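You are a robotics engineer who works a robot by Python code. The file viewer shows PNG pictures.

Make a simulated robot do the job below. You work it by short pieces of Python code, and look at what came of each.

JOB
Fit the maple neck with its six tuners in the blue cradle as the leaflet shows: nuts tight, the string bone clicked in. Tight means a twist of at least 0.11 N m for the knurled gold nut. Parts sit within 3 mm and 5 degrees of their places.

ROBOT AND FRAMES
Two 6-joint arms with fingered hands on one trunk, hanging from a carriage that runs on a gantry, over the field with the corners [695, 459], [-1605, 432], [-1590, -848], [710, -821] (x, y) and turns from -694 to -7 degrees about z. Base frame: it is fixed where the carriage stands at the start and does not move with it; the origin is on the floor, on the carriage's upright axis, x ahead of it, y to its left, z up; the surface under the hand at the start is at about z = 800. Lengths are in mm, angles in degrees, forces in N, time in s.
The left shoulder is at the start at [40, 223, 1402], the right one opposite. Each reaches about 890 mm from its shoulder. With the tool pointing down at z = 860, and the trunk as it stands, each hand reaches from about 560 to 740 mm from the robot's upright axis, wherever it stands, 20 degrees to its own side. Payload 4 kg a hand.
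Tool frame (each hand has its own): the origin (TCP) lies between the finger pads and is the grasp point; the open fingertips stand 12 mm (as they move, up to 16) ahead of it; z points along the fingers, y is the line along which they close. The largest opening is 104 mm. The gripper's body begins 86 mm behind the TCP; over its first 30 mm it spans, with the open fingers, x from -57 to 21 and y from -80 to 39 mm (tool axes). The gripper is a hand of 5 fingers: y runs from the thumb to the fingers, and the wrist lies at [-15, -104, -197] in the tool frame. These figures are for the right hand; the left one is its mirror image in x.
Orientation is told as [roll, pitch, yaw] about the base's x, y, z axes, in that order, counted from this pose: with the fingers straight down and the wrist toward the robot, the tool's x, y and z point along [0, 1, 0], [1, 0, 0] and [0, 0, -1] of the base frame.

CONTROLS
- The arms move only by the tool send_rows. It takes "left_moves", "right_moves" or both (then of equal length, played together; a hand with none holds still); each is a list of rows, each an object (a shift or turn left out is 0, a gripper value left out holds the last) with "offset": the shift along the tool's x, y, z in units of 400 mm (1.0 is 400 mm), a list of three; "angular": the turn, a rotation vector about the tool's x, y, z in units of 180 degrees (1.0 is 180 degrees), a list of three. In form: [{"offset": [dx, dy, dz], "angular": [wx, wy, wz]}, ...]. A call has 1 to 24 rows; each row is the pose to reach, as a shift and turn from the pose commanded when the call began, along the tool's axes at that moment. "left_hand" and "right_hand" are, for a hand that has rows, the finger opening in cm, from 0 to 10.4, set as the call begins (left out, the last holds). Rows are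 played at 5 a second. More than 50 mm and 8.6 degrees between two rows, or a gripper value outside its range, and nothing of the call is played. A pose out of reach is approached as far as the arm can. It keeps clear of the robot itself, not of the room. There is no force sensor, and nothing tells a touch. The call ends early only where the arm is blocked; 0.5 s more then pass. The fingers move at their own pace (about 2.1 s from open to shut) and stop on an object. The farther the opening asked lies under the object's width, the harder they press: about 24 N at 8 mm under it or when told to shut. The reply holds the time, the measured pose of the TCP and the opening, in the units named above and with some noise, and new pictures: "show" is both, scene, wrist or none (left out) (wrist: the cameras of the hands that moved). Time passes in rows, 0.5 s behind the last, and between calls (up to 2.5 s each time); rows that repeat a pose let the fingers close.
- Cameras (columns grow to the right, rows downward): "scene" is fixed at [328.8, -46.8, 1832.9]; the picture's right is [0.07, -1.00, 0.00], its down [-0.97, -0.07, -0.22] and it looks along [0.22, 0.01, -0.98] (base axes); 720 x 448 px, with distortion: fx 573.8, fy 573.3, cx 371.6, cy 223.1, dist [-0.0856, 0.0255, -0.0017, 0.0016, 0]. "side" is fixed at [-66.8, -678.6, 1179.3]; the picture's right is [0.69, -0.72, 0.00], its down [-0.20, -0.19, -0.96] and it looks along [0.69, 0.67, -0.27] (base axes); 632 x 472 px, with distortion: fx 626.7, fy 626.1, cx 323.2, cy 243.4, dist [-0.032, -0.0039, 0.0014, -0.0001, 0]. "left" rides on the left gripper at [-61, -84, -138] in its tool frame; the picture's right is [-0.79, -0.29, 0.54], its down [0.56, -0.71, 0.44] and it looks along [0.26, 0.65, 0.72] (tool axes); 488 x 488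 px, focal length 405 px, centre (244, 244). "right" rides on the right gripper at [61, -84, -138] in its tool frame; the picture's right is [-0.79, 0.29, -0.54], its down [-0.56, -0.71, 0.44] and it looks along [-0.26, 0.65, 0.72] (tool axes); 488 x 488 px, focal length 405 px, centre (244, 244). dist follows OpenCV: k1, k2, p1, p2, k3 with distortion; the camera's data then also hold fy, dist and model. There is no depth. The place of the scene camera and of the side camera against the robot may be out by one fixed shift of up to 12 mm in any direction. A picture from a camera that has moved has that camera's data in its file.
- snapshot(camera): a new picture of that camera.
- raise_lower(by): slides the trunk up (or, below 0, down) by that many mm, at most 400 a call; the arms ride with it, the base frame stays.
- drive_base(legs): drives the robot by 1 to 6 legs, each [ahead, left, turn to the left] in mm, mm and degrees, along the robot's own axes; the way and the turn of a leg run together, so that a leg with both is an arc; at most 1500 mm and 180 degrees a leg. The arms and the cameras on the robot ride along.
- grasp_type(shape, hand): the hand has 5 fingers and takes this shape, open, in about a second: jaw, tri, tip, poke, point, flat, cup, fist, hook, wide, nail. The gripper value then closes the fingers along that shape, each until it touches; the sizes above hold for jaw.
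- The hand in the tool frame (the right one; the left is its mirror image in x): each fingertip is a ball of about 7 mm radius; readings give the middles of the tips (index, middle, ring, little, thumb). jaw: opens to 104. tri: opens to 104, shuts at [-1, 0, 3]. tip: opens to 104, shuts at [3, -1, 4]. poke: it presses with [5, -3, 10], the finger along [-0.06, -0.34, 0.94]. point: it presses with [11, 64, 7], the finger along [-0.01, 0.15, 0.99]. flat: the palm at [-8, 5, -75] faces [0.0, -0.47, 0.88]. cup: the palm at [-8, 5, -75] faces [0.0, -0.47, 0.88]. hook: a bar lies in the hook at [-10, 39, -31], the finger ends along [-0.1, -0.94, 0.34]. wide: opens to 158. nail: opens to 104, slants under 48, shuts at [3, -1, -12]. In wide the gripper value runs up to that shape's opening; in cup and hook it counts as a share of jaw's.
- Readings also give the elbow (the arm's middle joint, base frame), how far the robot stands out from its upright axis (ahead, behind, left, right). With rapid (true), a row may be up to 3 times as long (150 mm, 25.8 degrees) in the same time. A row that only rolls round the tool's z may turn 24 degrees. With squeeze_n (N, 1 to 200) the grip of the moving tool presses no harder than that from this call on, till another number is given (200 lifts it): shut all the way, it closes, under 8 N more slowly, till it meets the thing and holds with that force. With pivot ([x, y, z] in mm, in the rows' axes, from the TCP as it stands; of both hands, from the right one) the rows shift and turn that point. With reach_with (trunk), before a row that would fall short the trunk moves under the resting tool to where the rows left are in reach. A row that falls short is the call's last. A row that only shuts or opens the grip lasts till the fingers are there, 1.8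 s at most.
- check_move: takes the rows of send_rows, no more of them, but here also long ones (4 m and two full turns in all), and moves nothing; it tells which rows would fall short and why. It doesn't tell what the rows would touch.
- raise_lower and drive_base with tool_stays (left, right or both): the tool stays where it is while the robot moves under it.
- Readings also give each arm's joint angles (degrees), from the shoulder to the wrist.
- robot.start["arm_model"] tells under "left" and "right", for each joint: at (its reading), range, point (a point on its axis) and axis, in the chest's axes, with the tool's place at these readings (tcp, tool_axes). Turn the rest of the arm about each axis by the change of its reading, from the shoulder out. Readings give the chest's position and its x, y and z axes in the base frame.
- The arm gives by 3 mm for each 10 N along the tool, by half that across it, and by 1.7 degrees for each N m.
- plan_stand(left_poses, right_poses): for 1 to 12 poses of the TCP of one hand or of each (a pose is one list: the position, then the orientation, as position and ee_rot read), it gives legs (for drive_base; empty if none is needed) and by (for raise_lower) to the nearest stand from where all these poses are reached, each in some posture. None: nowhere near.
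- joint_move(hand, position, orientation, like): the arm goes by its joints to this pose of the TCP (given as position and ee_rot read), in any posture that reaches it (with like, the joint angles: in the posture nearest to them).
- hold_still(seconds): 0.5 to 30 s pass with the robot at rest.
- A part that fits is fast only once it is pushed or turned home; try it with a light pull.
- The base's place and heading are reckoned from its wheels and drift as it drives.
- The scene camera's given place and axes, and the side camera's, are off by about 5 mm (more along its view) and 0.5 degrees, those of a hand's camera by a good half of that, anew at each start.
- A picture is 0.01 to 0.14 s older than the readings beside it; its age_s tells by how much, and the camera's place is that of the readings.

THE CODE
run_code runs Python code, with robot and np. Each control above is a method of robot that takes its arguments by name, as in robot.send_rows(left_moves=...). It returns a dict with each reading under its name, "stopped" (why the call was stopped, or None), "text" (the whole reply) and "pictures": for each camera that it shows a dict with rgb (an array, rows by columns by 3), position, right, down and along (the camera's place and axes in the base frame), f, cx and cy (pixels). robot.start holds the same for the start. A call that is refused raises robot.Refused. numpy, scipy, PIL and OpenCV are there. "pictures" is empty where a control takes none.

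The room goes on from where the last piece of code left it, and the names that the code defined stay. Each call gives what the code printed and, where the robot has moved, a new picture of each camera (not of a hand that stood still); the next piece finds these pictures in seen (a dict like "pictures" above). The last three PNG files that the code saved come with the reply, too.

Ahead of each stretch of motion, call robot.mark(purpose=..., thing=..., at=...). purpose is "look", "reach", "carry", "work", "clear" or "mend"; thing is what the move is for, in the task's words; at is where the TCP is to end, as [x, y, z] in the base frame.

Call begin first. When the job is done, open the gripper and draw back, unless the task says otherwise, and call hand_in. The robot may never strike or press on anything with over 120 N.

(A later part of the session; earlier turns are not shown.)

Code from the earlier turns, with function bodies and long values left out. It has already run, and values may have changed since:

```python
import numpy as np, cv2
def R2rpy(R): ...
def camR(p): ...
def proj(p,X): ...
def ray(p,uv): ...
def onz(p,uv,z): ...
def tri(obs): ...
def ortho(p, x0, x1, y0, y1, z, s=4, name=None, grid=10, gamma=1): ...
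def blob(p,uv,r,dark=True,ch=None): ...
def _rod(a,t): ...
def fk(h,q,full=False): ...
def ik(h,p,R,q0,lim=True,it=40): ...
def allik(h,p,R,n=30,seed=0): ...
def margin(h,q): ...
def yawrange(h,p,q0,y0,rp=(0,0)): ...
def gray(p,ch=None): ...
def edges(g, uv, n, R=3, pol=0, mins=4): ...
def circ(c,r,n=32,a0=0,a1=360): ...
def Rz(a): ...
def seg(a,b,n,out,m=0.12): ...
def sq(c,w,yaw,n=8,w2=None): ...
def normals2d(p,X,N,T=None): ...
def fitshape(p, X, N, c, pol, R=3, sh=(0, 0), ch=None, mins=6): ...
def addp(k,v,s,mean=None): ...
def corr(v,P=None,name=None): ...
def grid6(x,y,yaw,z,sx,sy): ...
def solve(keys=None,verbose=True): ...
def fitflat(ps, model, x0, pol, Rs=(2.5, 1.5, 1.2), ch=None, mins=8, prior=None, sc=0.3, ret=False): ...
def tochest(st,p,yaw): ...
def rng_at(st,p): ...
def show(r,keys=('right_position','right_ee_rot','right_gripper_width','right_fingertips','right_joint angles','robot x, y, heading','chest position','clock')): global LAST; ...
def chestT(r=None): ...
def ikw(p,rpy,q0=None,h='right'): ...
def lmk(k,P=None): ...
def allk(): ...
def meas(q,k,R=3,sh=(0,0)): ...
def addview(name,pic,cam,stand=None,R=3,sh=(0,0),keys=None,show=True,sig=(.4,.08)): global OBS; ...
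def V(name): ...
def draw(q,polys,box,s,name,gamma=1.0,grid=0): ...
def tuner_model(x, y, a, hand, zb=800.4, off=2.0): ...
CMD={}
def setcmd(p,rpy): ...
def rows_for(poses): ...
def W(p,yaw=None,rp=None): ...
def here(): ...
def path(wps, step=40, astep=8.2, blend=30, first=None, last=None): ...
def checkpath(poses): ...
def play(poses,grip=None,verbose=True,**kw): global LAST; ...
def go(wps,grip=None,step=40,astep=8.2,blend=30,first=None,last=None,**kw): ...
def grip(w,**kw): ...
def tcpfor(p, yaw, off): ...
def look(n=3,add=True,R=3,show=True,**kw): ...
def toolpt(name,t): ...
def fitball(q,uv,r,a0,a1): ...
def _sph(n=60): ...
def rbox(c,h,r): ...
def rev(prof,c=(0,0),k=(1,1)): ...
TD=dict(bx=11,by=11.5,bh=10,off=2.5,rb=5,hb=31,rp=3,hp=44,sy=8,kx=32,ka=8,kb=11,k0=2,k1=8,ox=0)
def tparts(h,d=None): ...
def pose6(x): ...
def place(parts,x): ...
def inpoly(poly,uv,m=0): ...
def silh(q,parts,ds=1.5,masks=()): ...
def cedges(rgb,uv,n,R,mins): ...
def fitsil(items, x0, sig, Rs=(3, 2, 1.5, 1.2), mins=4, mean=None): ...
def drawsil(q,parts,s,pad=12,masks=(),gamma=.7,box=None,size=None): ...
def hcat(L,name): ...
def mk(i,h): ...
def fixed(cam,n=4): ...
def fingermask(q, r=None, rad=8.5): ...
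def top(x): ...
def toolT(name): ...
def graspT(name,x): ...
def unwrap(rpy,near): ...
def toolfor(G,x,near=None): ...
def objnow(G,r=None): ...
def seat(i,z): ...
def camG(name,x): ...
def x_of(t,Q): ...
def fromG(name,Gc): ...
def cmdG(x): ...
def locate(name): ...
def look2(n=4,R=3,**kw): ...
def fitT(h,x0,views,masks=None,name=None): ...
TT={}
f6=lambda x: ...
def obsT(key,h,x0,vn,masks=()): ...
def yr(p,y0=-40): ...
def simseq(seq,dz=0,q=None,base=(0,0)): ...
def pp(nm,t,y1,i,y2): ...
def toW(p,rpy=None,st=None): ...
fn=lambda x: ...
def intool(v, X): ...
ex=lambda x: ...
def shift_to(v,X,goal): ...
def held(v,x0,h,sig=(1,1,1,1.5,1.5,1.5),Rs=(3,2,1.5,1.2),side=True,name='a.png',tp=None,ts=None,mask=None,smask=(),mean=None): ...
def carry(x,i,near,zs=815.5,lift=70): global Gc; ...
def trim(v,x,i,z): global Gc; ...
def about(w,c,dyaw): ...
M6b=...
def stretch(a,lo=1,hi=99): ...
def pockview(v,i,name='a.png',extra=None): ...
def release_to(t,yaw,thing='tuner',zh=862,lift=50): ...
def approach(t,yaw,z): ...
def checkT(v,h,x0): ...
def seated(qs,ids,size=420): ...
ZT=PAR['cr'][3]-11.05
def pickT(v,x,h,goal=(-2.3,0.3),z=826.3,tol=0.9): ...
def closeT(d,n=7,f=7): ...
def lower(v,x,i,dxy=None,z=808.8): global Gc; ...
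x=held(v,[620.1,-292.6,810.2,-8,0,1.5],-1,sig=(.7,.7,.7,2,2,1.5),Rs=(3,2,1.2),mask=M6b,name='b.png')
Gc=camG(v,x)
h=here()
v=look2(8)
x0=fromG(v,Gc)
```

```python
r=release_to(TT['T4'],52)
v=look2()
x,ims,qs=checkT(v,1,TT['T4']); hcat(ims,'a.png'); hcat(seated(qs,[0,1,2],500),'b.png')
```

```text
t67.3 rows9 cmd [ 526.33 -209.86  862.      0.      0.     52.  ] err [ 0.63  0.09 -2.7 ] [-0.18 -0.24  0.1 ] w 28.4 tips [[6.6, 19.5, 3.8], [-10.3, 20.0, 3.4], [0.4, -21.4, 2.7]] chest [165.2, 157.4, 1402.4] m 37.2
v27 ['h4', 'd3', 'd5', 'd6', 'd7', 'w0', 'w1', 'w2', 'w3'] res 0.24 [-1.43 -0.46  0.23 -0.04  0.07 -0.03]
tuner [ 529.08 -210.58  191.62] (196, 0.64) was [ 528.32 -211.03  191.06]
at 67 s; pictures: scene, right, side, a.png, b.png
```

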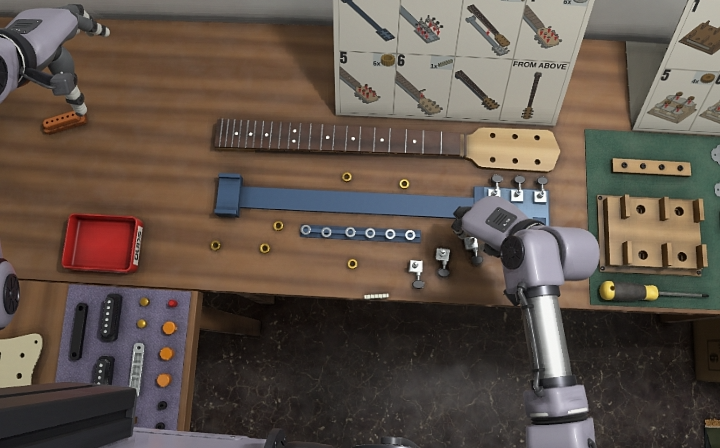

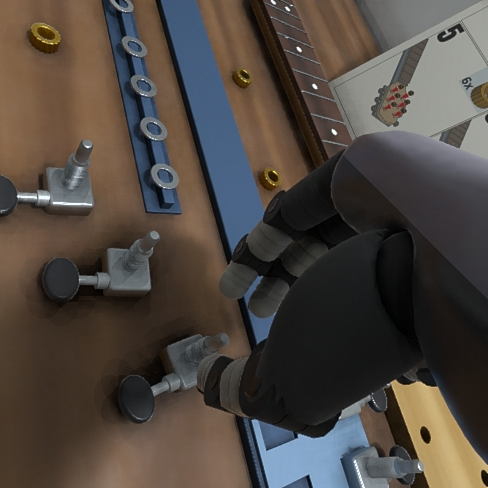

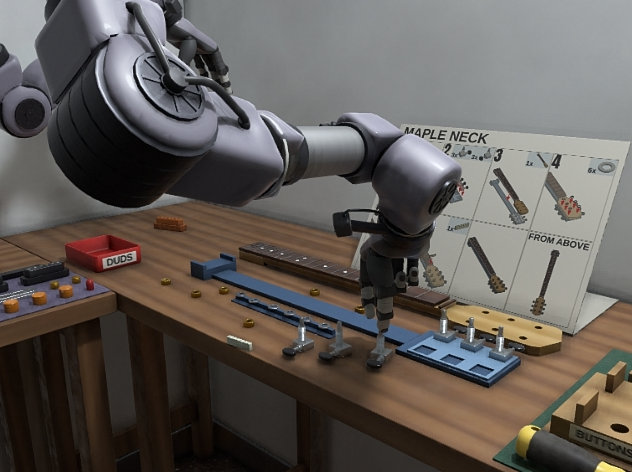

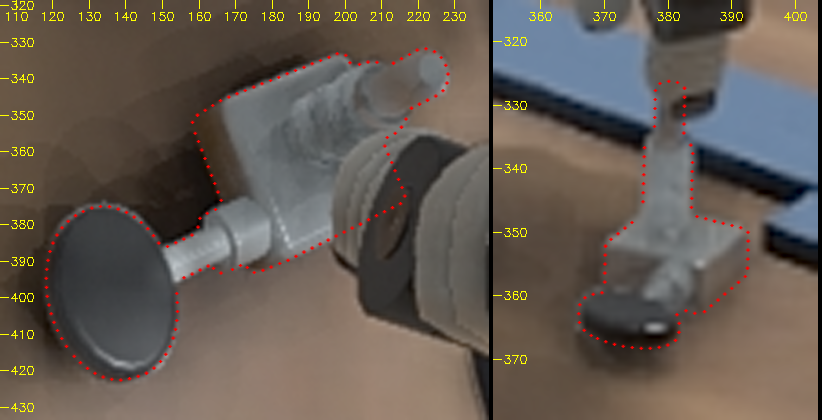

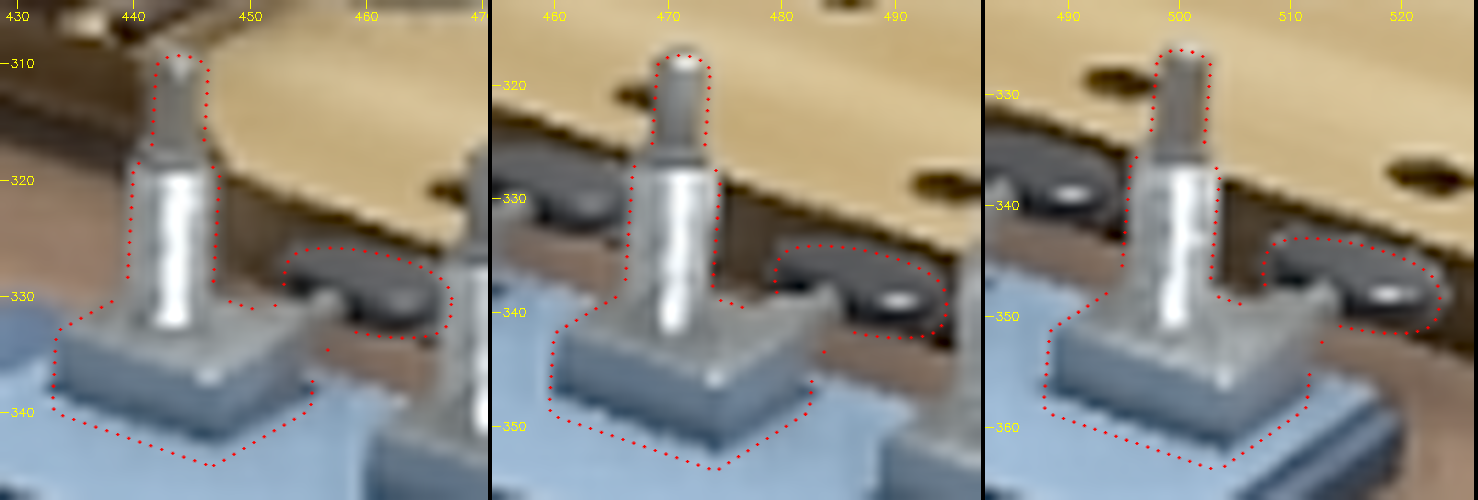

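```python
v,x,d,im=pickT(v,x,1,z=827.8); hcat([im],'b.png')
if np.linalg.norm(d)<2.5:
    if np.linalg.norm(d)<0.7: r=grip(0,squeeze_n=7)
    else: r=closeT(d)
    v=look2()
    x=held(v,[x[0],x[1],ZT+.5,0,0,x[2]-4],1,sig=(2,2,1,3,3,5),Rs=(7,5,3,2,1.5,1.2),mask=M6b)
```

```text
in tool [-2.46  0.74 36.6 ] shift [0.4  0.24 0.  ]
t68.5 rows5 cmd [ 526.73 -209.61  827.8     0.      0.     52.  ] err [-0.07  0.95 -0.9 ] [-0.18 -0.24  0.1 ] w 28.4 tips [[6.6, 19.5, 3.8], [-10.3, 20.0, 3.4], [0.4, -21.4, 2.7]] chest [165.2, 157.4, 1402.4] m 39.9
v28 ['d5', 'd6', 'd7', 'w0', 'w1', 'w2', 'w3'] res 0.27 [-1.38  0.41  0.66  0.08 -0.01 -0.01]
tuner [ 529.09 -210.72  191.06] (187, 0.64)
in tool [-2.96  0.42  3.78] shift [ 0.6  -0.31  0.  ]
t70.2 rows1 cmd [ 526.73 -209.61  827.8     0.      0.     52.  ] err [-0.07  0.75 -0.7 ] [-0.26 -0.18  0.1 ] w 3.2 tips [[5.2, 6.2, 4.4], [-9.8, 6.9, 3.6], [-0.1, -11.1, 3.3]] chest [165.1, 157.4, 1402.4] m 45.6
v29 ['d5', 'd6', 'd7', 'w0', 'w1', 'w2'] res 0.31 [-1.37  0.45  0.87  0.08  0.   -0.02]
held [ 527.31 -211.75  801.42    0.66    0.01  190.56] sd [0.14 0.13 0.2  0.8  0.47 0.2 ] (232, 0.74)
at 70 s; pictures: scene, right, side, b.png, a.png
```

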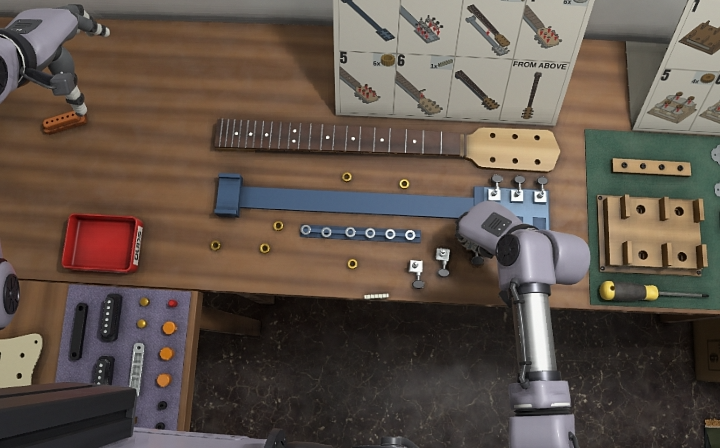

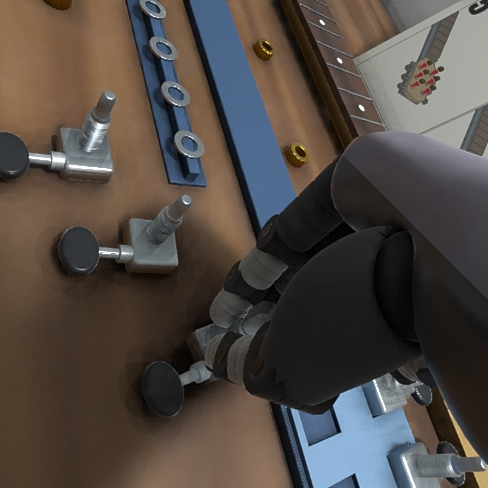

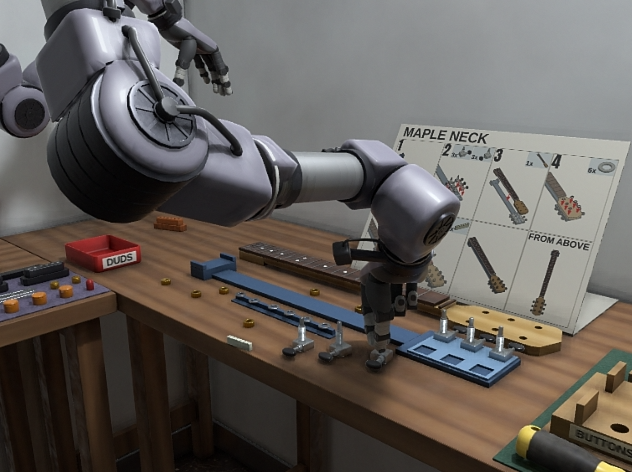

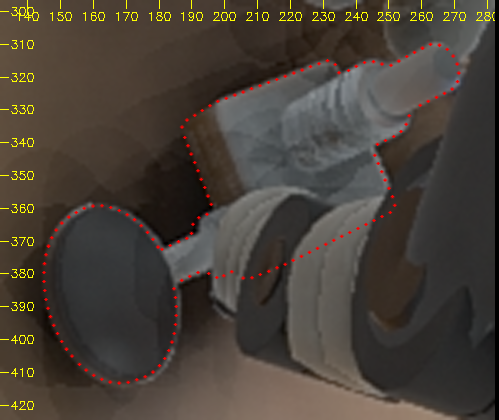

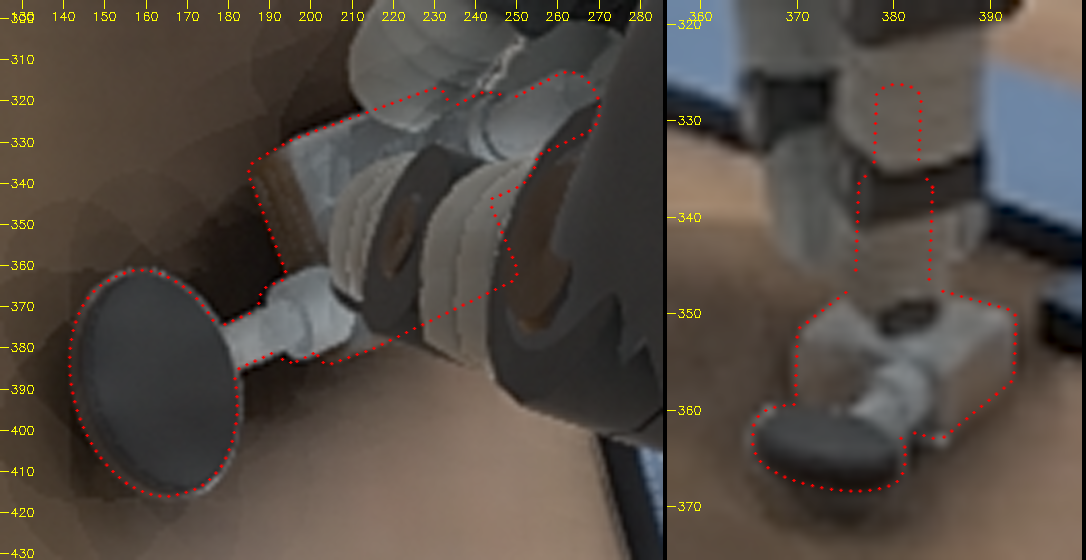

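```python
def tilted(i,z,off=-1.0,t=5.0):
    s=seat(i,z); s[0]+=off; s[1]+=off; s[3]=-t; s[4]=t; return s
def carry2(v,x,i,lift=40):
    global Gc
    Gc=camG(v,x); w=toolfor(cmdG(x),tilted(i,818),45); print('to',w)
    robot.mark(purpose='carry',thing='tuner',at=[float(u) for u in w[:3]-[0,0,9]])
    top=CMD['p'][2]+lift; w2=w.copy(); w2[2]=top
    return go([here()+[0,0,lift,0,0,0],w2,w],blend=14,first=9,last=5)
r=carry2(v,x,5)
v=look2(8); x0=fromG(v,Gc); print(x0)
x=held(v,x0,1,sig=(1,1,1,1.5,1.5,2),Rs=(4,3,2,1.2),mask=M6b,name='b.png'); print('target',tilted(5,811.6))
```

```text
to [ 573.31 -329.89  843.95   -0.78    7.58   42.03]
t72.7 rows10 cmd [ 573.31 -329.89  843.95   -0.78    7.58   42.03] err [ 0.26  0.49 -1.65] [0.12 0.28 0.03] w 2.9 tips [[5.7, 6.4, 3.6], [-9.5, 5.8, 4.4], [-0.1, -10.3, 3.5]] chest [165.2, 157.4, 1402.4] m 39.1
v30 ['p3', 'p4', 'h3'] res 0.1 [-0.37 -0.42 -0.04 -0.02  0.01 -0.1 ]
[ 570.71 -334.69  816.81   -4.7     5.39 -179.44]
held [ 571.32 -334.26  816.3    -5.91    5.7  -181.88] sd [0.12 0.1  0.19 0.61 0.32 0.17] (241, 0.73)
target [ 571.19 -334.68  811.6    -5.      5.    180.61]
at 73 s; pictures: scene, right, side, b.png
```

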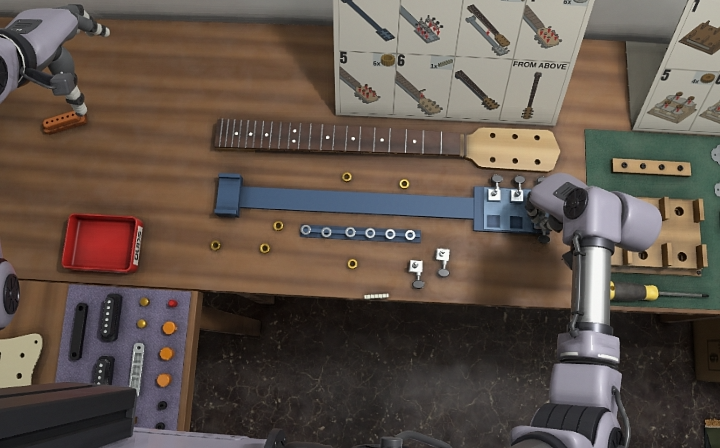

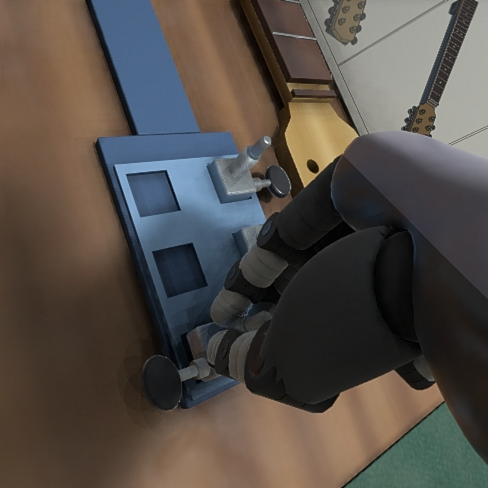

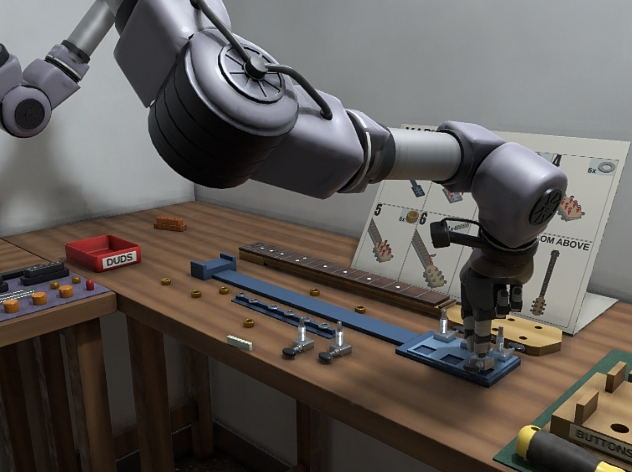

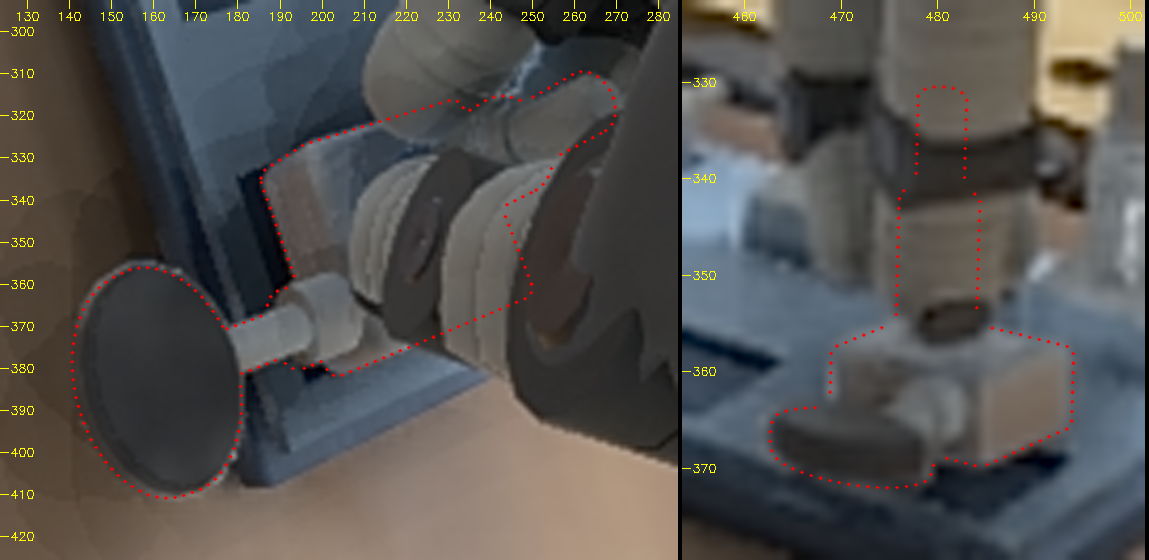

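```python
def insert(v,x,i):
    global Gc
    Gc=camG(v,x); Gm=cmdG(x); z0=x[2]
    T=[tilted(i,(z0+811.5)/2+.5),tilted(i,812.3),tilted(i,811.4),tilted(i,811.4,0.2),tilted(i,811.2,1.2),tilted(i,810.2,1.1,3.5),tilted(i,809.2,0.8,2)]
    return play([toolfor(Gm,t) for t in T])
r=insert(v,x,5)
v=look2(8); x0=fromG(v,Gc); print(x0,'target',seat(5,808.3))
x=held(v,x0,1,sig=(1,1,1,2,2,1.5),Rs=(3,2,1.2),mask=M6b,name='b.png')
pockview(v,5)
```

```text
t74.6 rows7 cmd [ 573.12 -330.45  837.17   -0.23    2.21   44.55] err [ 0.35 -1.45  0.23] [-0.32  0.09  0.15] w 2.7 tips [[5.7, 6.4, 3.6], [-9.5, 5.8, 4.4], [1.3, -9.4, 3.2]] chest [165.2, 157.4, 1402.4] m 50.9
v31 ['p3', 'p4', 'd8'] res 0.09 [-0.95 -0.96 -0.86 -0.07  0.08  0.05]
[ 572.85 -333.94  810.93   -2.32    1.95 -179.34] target [ 572.19 -333.68  808.3     0.      0.    180.61]
held [ 572.07 -333.79  810.84   -3.      3.53 -180.72] sd [0.13 0.08 0.19 0.62 0.34 0.18] (240, 0.67)
camera from pocket [-98.92  -6.6  168.57]
at 75 s; pictures: scene, right, side, b.png, a.png
```

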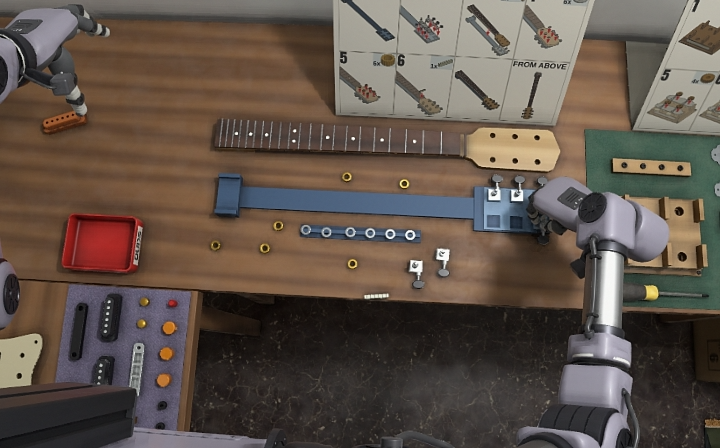

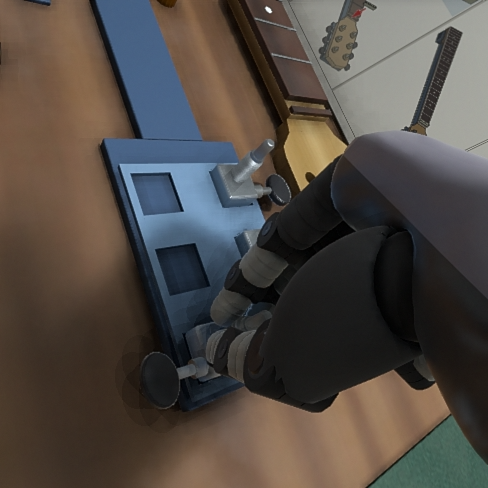

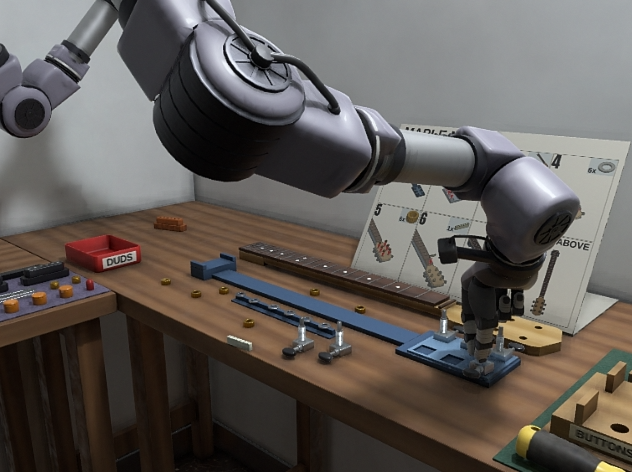

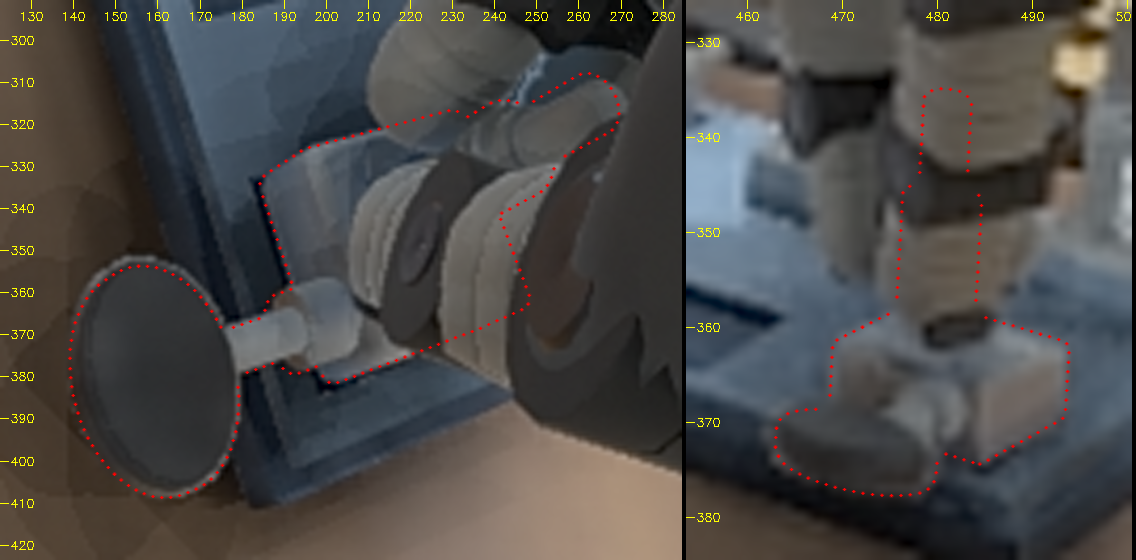

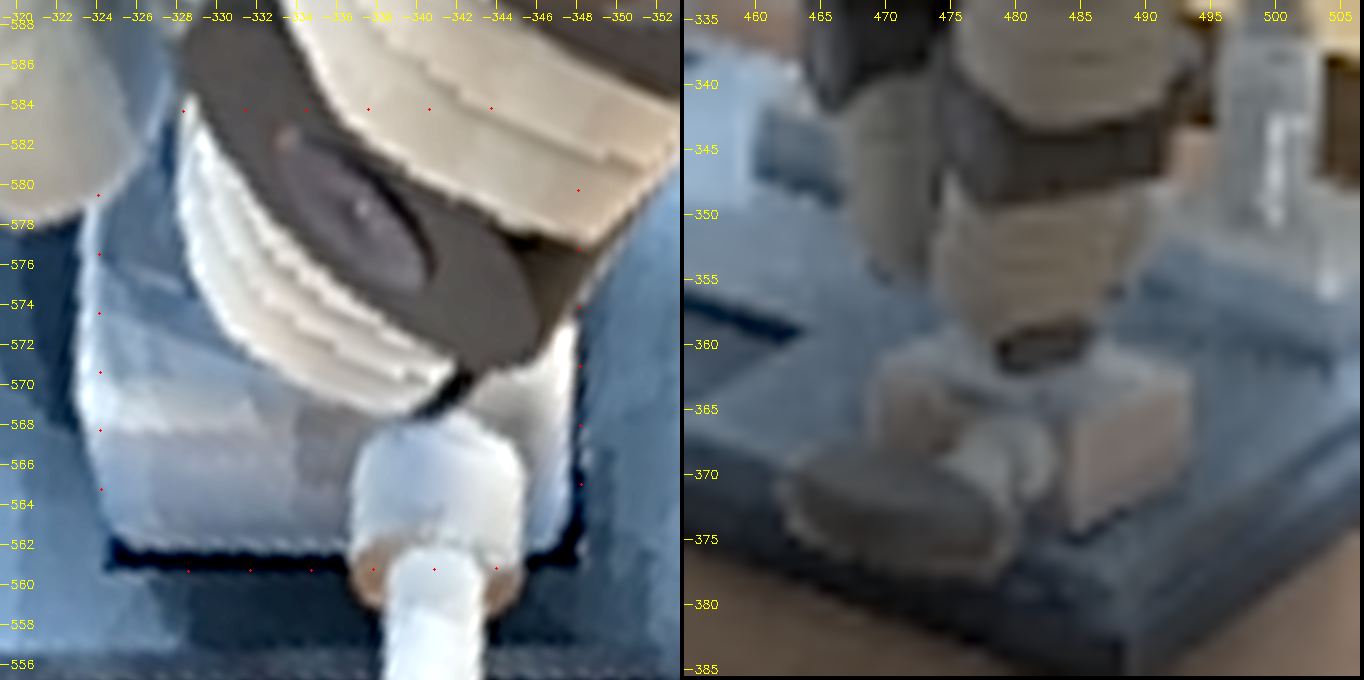

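```python
Gc=camG(v,x); Gm=cmdG(x); xt=x.copy(); xt[5]=180.9
s=seat(5,808.2); s[3:5]=[-1,1]; s[5]=180.9; s[:2]+=[0.1,0.3]
r=play([toolfor(Gm,xt+[0,0.3,0,0,0,0]),toolfor(Gm,(xt+s)/2),toolfor(Gm,s)])
v=look2(8); x0=fromG(v,Gc); print(x0,'target',seat(5,808.3))
x=held(v,x0,1,sig=(1,1,1,2,2,1.5),Rs=(3,2,1.2),mask=M6b,name='b.png')
```

```text
t75.6 rows3 cmd [ 572.12 -330.97  834.65   -0.54   -0.99   46.18] err [ 0.25 -0.52 -0.65] [-0.11  0.02  0.12] w 2.5 tips [[5.7, 6.4, 3.6], [-9.5, 5.8, 4.4], [1.3, -9.4, 3.2]] chest [165.1, 157.3, 1402.4] m 52.9
v32 ['p3', 'p4', 'd8'] res 0.08 [-1.    0.2  -0.58  0.01  0.09  0.06]
[ 572.38 -333.15  807.94   -0.74    0.88 -178.98] target [ 572.19 -333.68  808.3     0.      0.    180.61]
held [ 572.43 -333.48  809.08   -0.22   -0.18 -179.79] sd [0.17 0.08 0.23 0.66 0.41 0.17] (237, 0.66)
at 76 s; pictures: scene, right, side, b.png
```

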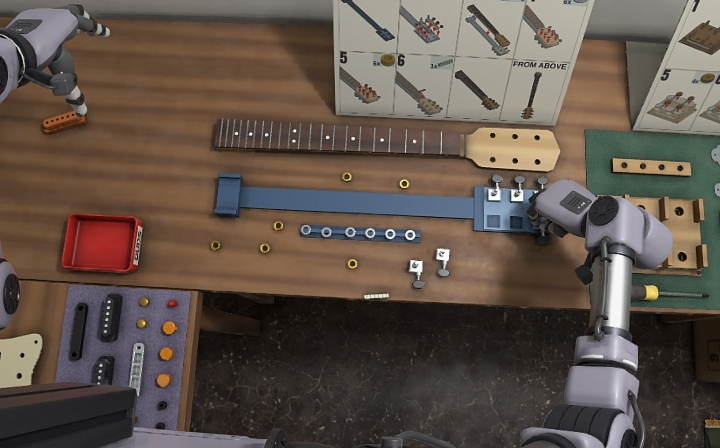

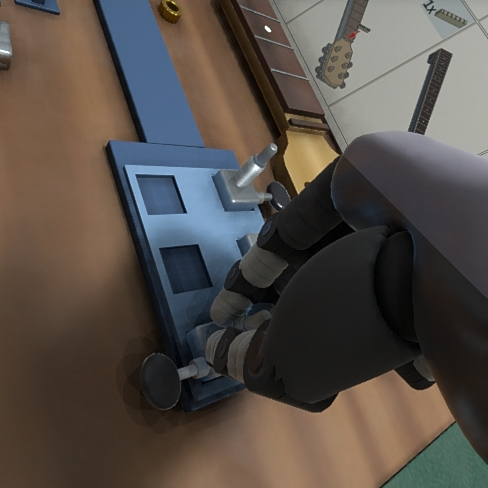

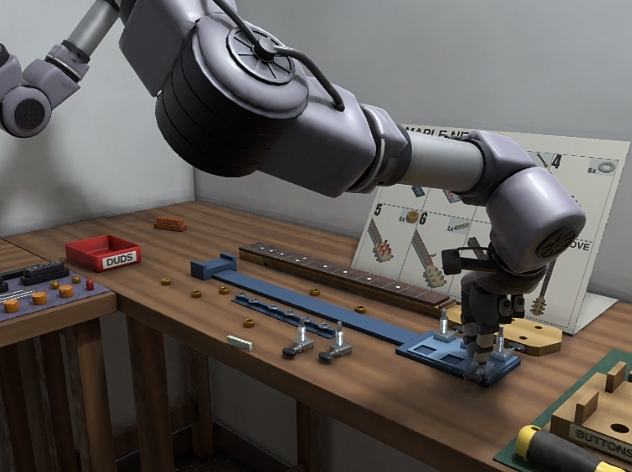

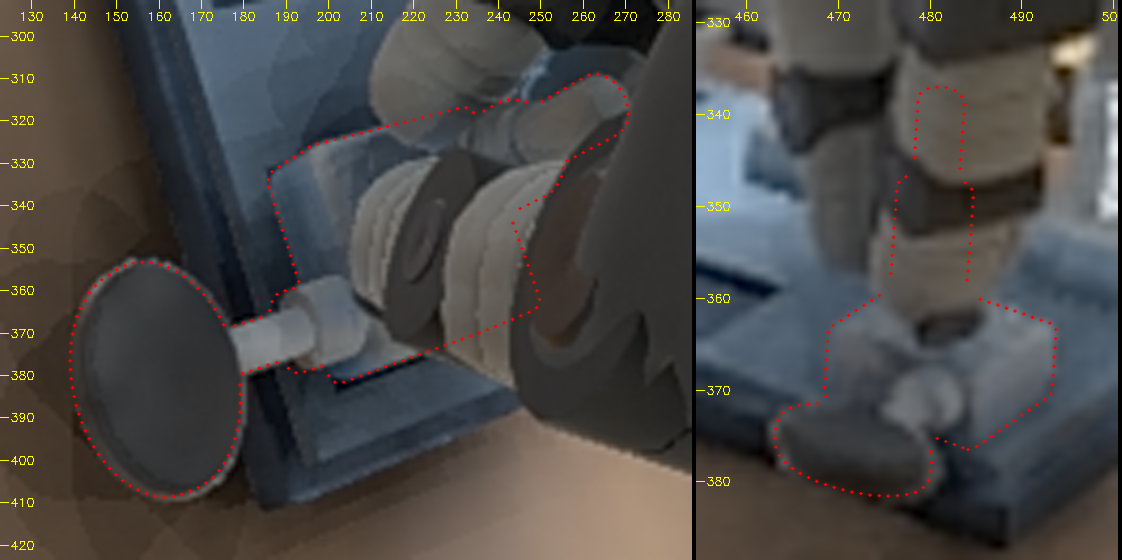

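```python
TD.update(ka=7.9,kb=10.9)
TT['T3']=fitT(1,[505.3,-159.5,177],['v29'],name='c.png'); TT['T2']=fitT(1,[481,-112.7,180],['v29'])
r=release_to(TT['T3'],42)
v=look2()
x,ims,qs=checkT(v,1,TT['T3']); hcat(ims+seated(qs,[5]),'a.png')
```

```text
[ 505.28 -159.31  175.24] [0.04 0.04 0.12] (269, 0.74)
[ 480.95 -112.14  180.26] [0.03 0.06 0.16] (240, 0.65)
t79.7 rows11 cmd [ 503.52 -157.8   862.      0.      0.     42.  ] err [-0.32  0.66  0.2 ] [ 0.2  -0.22  0.2 ] w 26.9 tips [[6.3, 20.6, 3.9], [-9.0, 20.4, 4.0], [-0.4, -21.1, 3.4]] chest [165.2, 157.5, 1402.4] m 27.3
v33 ['d3', 'd4', 'd5', 'd6', 'w0', 'w1', 'w2', 'w3', 'w4', 'w5'] res 0.19 [-0.79 -0.05 -0.09 -0.06  0.08 -0.  ]
tuner [ 505.08 -159.45  174.83] (193, 0.87) was [ 505.28 -159.31  175.24]
at 80 s; pictures: scene, right, side, c.png, a.png
```

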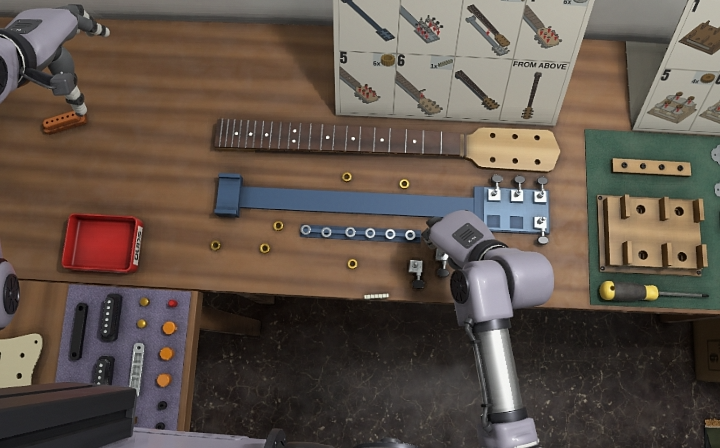

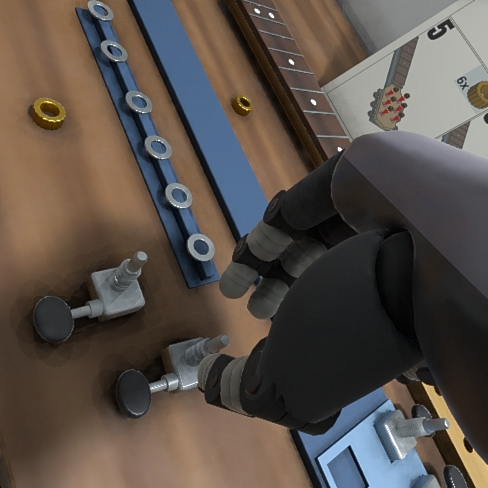

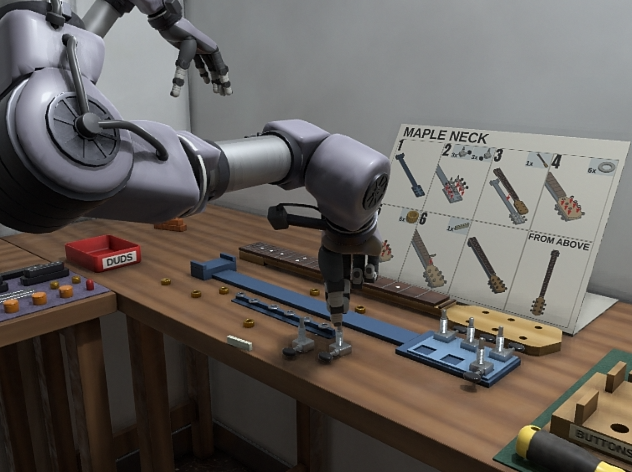

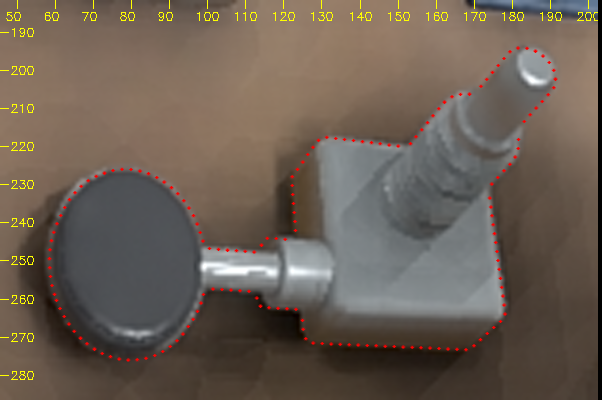

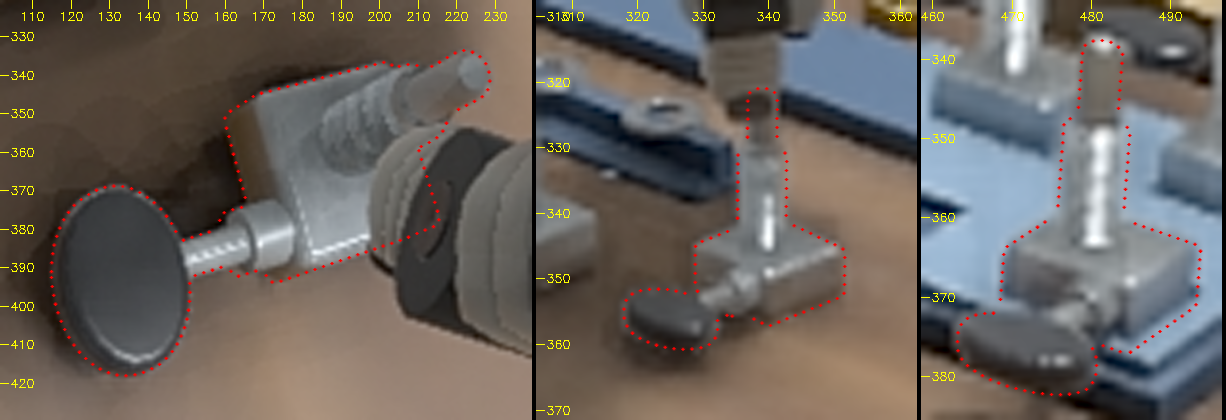

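```python
def takeT(v,x):
    v,x,d,im=pickT(v,x,1,z=827.3,goal=(-2.5,0))
    assert np.linalg.norm(d)<2.5
    if np.linalg.norm(d)<0.8: r=grip(0,squeeze_n=7)
    else: r=closeT(d)
    v=look2()
    x=held(v,[x[0],x[1],ZT+.5,0,0,x[2]-3],1,sig=(2,2,1,3,3,5),Rs=(7,5,3,2,1.5,1.2),mask=M6b)
    return v,x
v,x=takeT(v,x)
```

```text
in tool [-3.5   0.59 37.64] shift [ 1.11 -0.35  0.  ]
t81.0 rows5 cmd [ 504.63 -158.15  827.3     0.      0.     42.  ] err [-0.44 -1.5  -1.1 ] [ 0.21 -0.08  0.2 ] w 26.9 tips [[6.3, 20.6, 3.9], [-9.0, 20.4, 4.0], [-0.4, -21.1, 3.4]] chest [165.2, 157.4, 1402.4] m 30.4
v34 ['d5', 'd6', 'd7', 'w0', 'w1', 'w2', 'w3'] res 0.19 [ 0.41 -1.3  -0.12 -0.11 -0.01 -0.03]
tuner [ 505.02 -159.36  174.63] (191, 0.73)
in tool [-1.87  0.88  2.75] shift [0.23 1.05 0.  ]
t82.9 rows7 cmd [ 504.86 -157.1   827.3     0.      0.     42.  ] err [ 0.13  0.45 -2.4 ] [ 0.13 -0.15  0.2 ] w 2.4 tips [[6.6, 6.3, 4.1], [-9.2, 6.7, 4.1], [0.2, -10.0, 3.2]] chest [165.1, 157.4, 1402.4] m 36.1
v35 ['d5', 'd6', 'd7', 'w0', 'w1', 'w2', 'w3'] res 0.19 [-0.83 -0.45 -0.49 -0.05  0.01  0.06]
held [ 505.25 -159.15  801.13   -0.12    0.39  168.75] sd [0.13 0.09 0.21 0.71 0.3  0.16] (240, 0.75)
at 83 s; pictures: scene, right, side, a.png
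```

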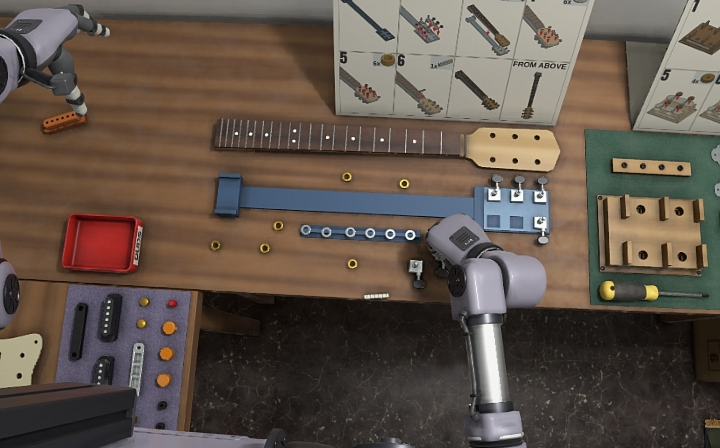

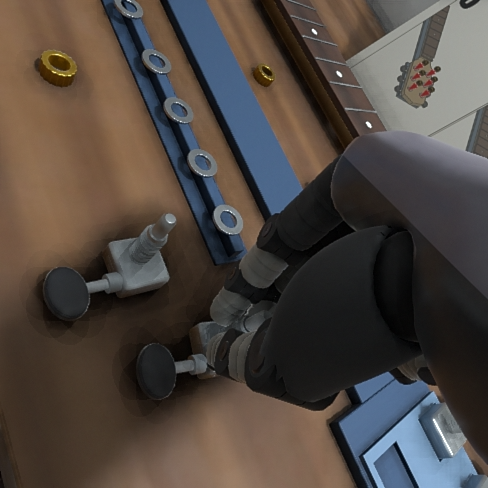

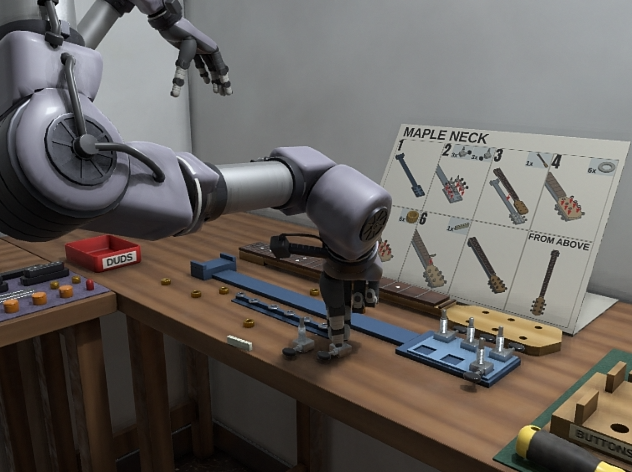

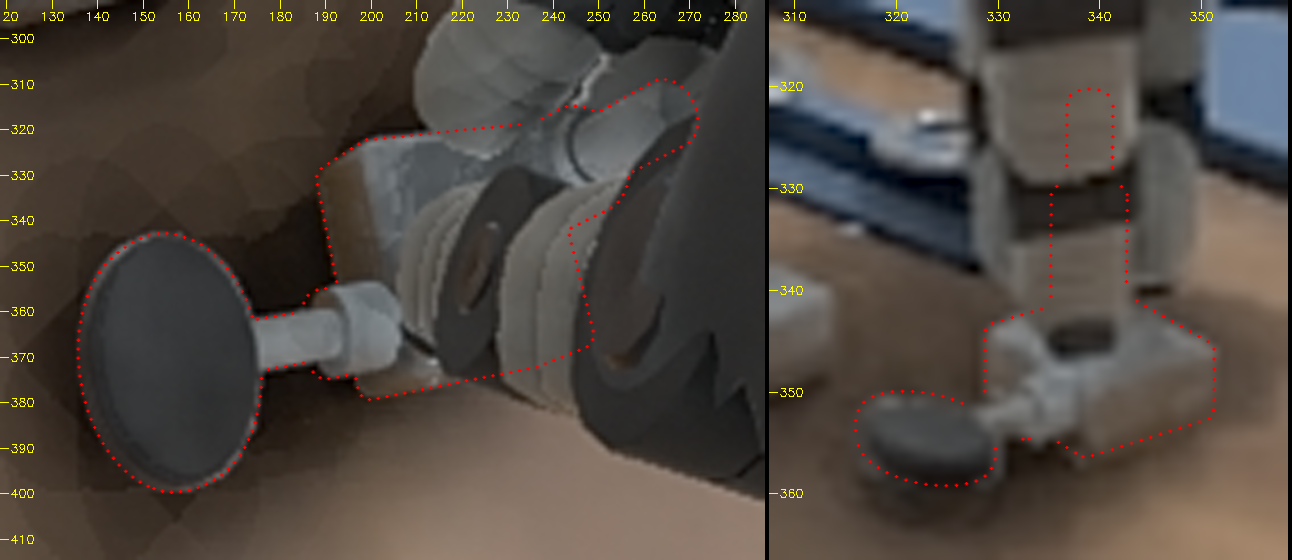

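```python
r=carry2(v,x,4)
v=look2(8); x0=fromG(v,Gc); print(x0)
x=held(v,x0,1,sig=(1,1,1,1.5,1.5,2),Rs=(4,3,2,1.2),mask=M6b,name='b.png'); print('target',tilted(4,811.6))
```

```text
to [ 572.05 -288.56  843.89    0.92    6.62   53.93]
t85.5 rows11 cmd [ 572.05 -288.56  843.89    0.92    6.62   53.93] err [ 1.05  0.06 -2.99] [0.06 0.05 0.16] w 4.4 tips [[5.8, 5.7, 3.3], [-9.2, 6.7, 4.1], [-0.6, -10.3, 1.8]] chest [165.2, 157.4, 1402.4] m 29.7
v36 ['p3', 'h5', 'd7', 'd8', 'w0'] res 0.44 [-0.94 -0.52  0.64  0.08  0.1  -0.07]
[ 571.51 -292.53  816.67   -5.19    5.31 -179.23]
held [ 571.03 -291.89  816.71   -4.5     7.92 -184.86] sd [0.1  0.08 0.17 0.59 0.29 0.17] (242, 0.74)
target [ 570.74 -292.67  811.6    -5.      5.    180.61]
at 86 s; pictures: scene, right, side, b.png
```

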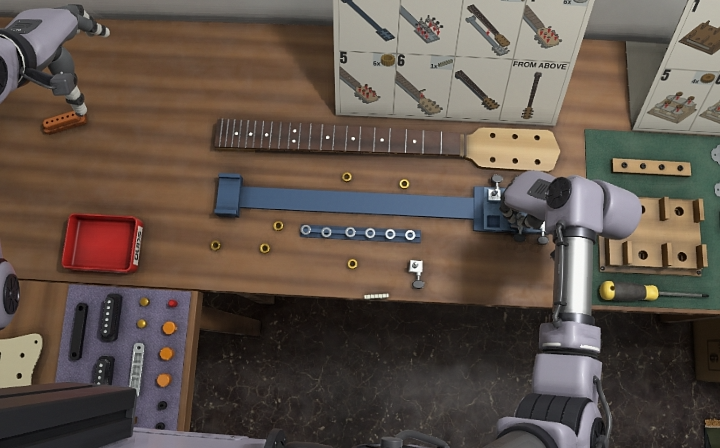

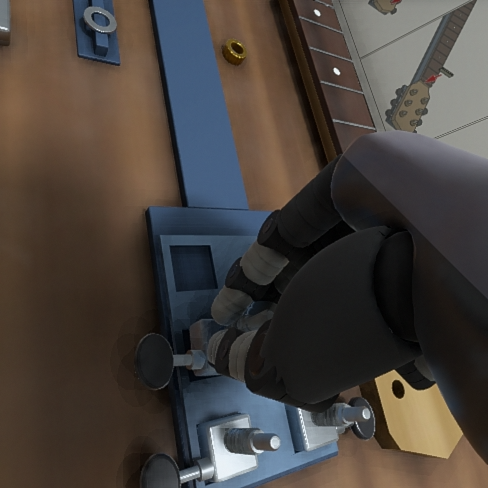

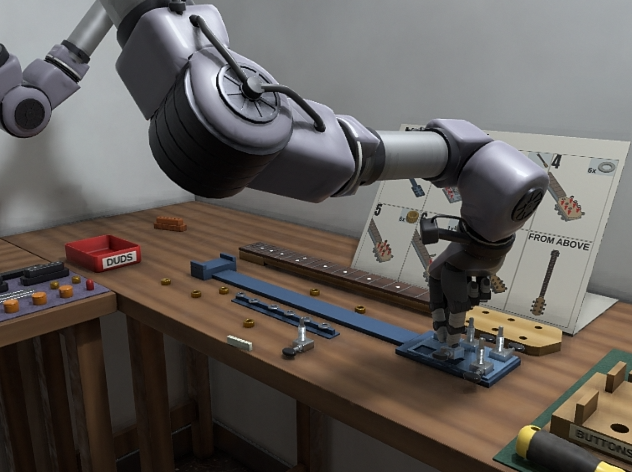

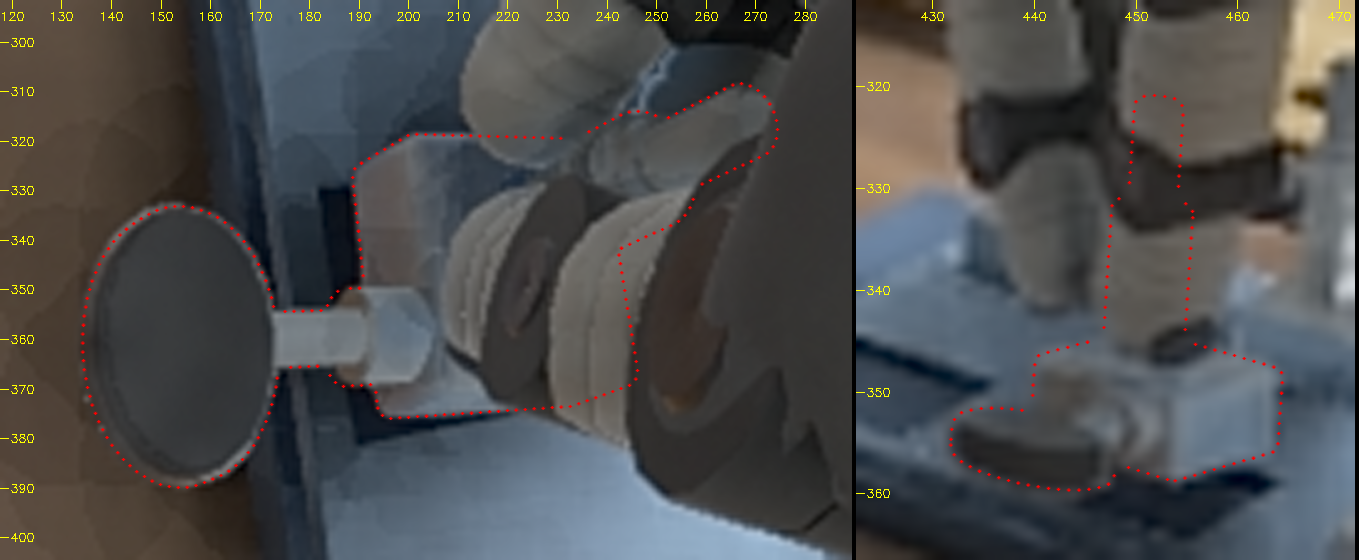

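```python
def insert(v,x,i):
    global Gc
    Gc=camG(v,x); Gm=cmdG(x); z0=x[2]
    T=[tilted(i,(z0+811.5)/2+.7),tilted(i,812.3),tilted(i,811.2),tilted(i,811.1,0.2),tilted(i,810.9,1.2),tilted(i,810.0,1.1,3.5),tilted(i,808.9,0.7,1.5),tilted(i,807.9,0.4,0)]
    for t in T: t[5]+=0.5
    return play([toolfor(Gm,t) for t in T])
r=insert(v,x,4)
v=look2(8); x0=fromG(v,Gc); print(x0,'target',seat(4,808.3))
x=held(v,x0,1,sig=(1,1,1,2,2,1.5),Rs=(4,3,2,1.2),mask=M6b,name='b.png')
pockview(v,4)
```

```text
t87.6 rows8 cmd [ 569.28 -290.37  835.14   -2.82   -1.69   59.74] err [ 0.82 -0.02 -0.84] [-0.21  0.03 -0.14] w 3.9 tips [[6.2, 7.5, 3.1], [-9.8, 6.6, 3.3], [-0.6, -10.3, 1.8]] chest [165.2, 157.4, 1402.4] m 43.5
v37 ['p3', 'h2', 'h5', 'd6', 'd7', 'd8', 'w0'] res 0.28 [-0.33 -1.   -0.57 -0.06  0.1   0.02]
[ 571.44 -291.51  809.22   -0.07   -0.11 -179.23] target [ 571.74 -291.67  808.3     0.      0.    180.61]
held [ 572.22 -291.82  809.51    0.17   -2.3  -180.41] sd [0.16 0.1  0.26 0.67 0.36 0.15] (239, 0.68)
camera from pocket [-105.85  -38.47  156.5 ]
at 88 s; pictures: scene, right, side, b.png, a.png
```

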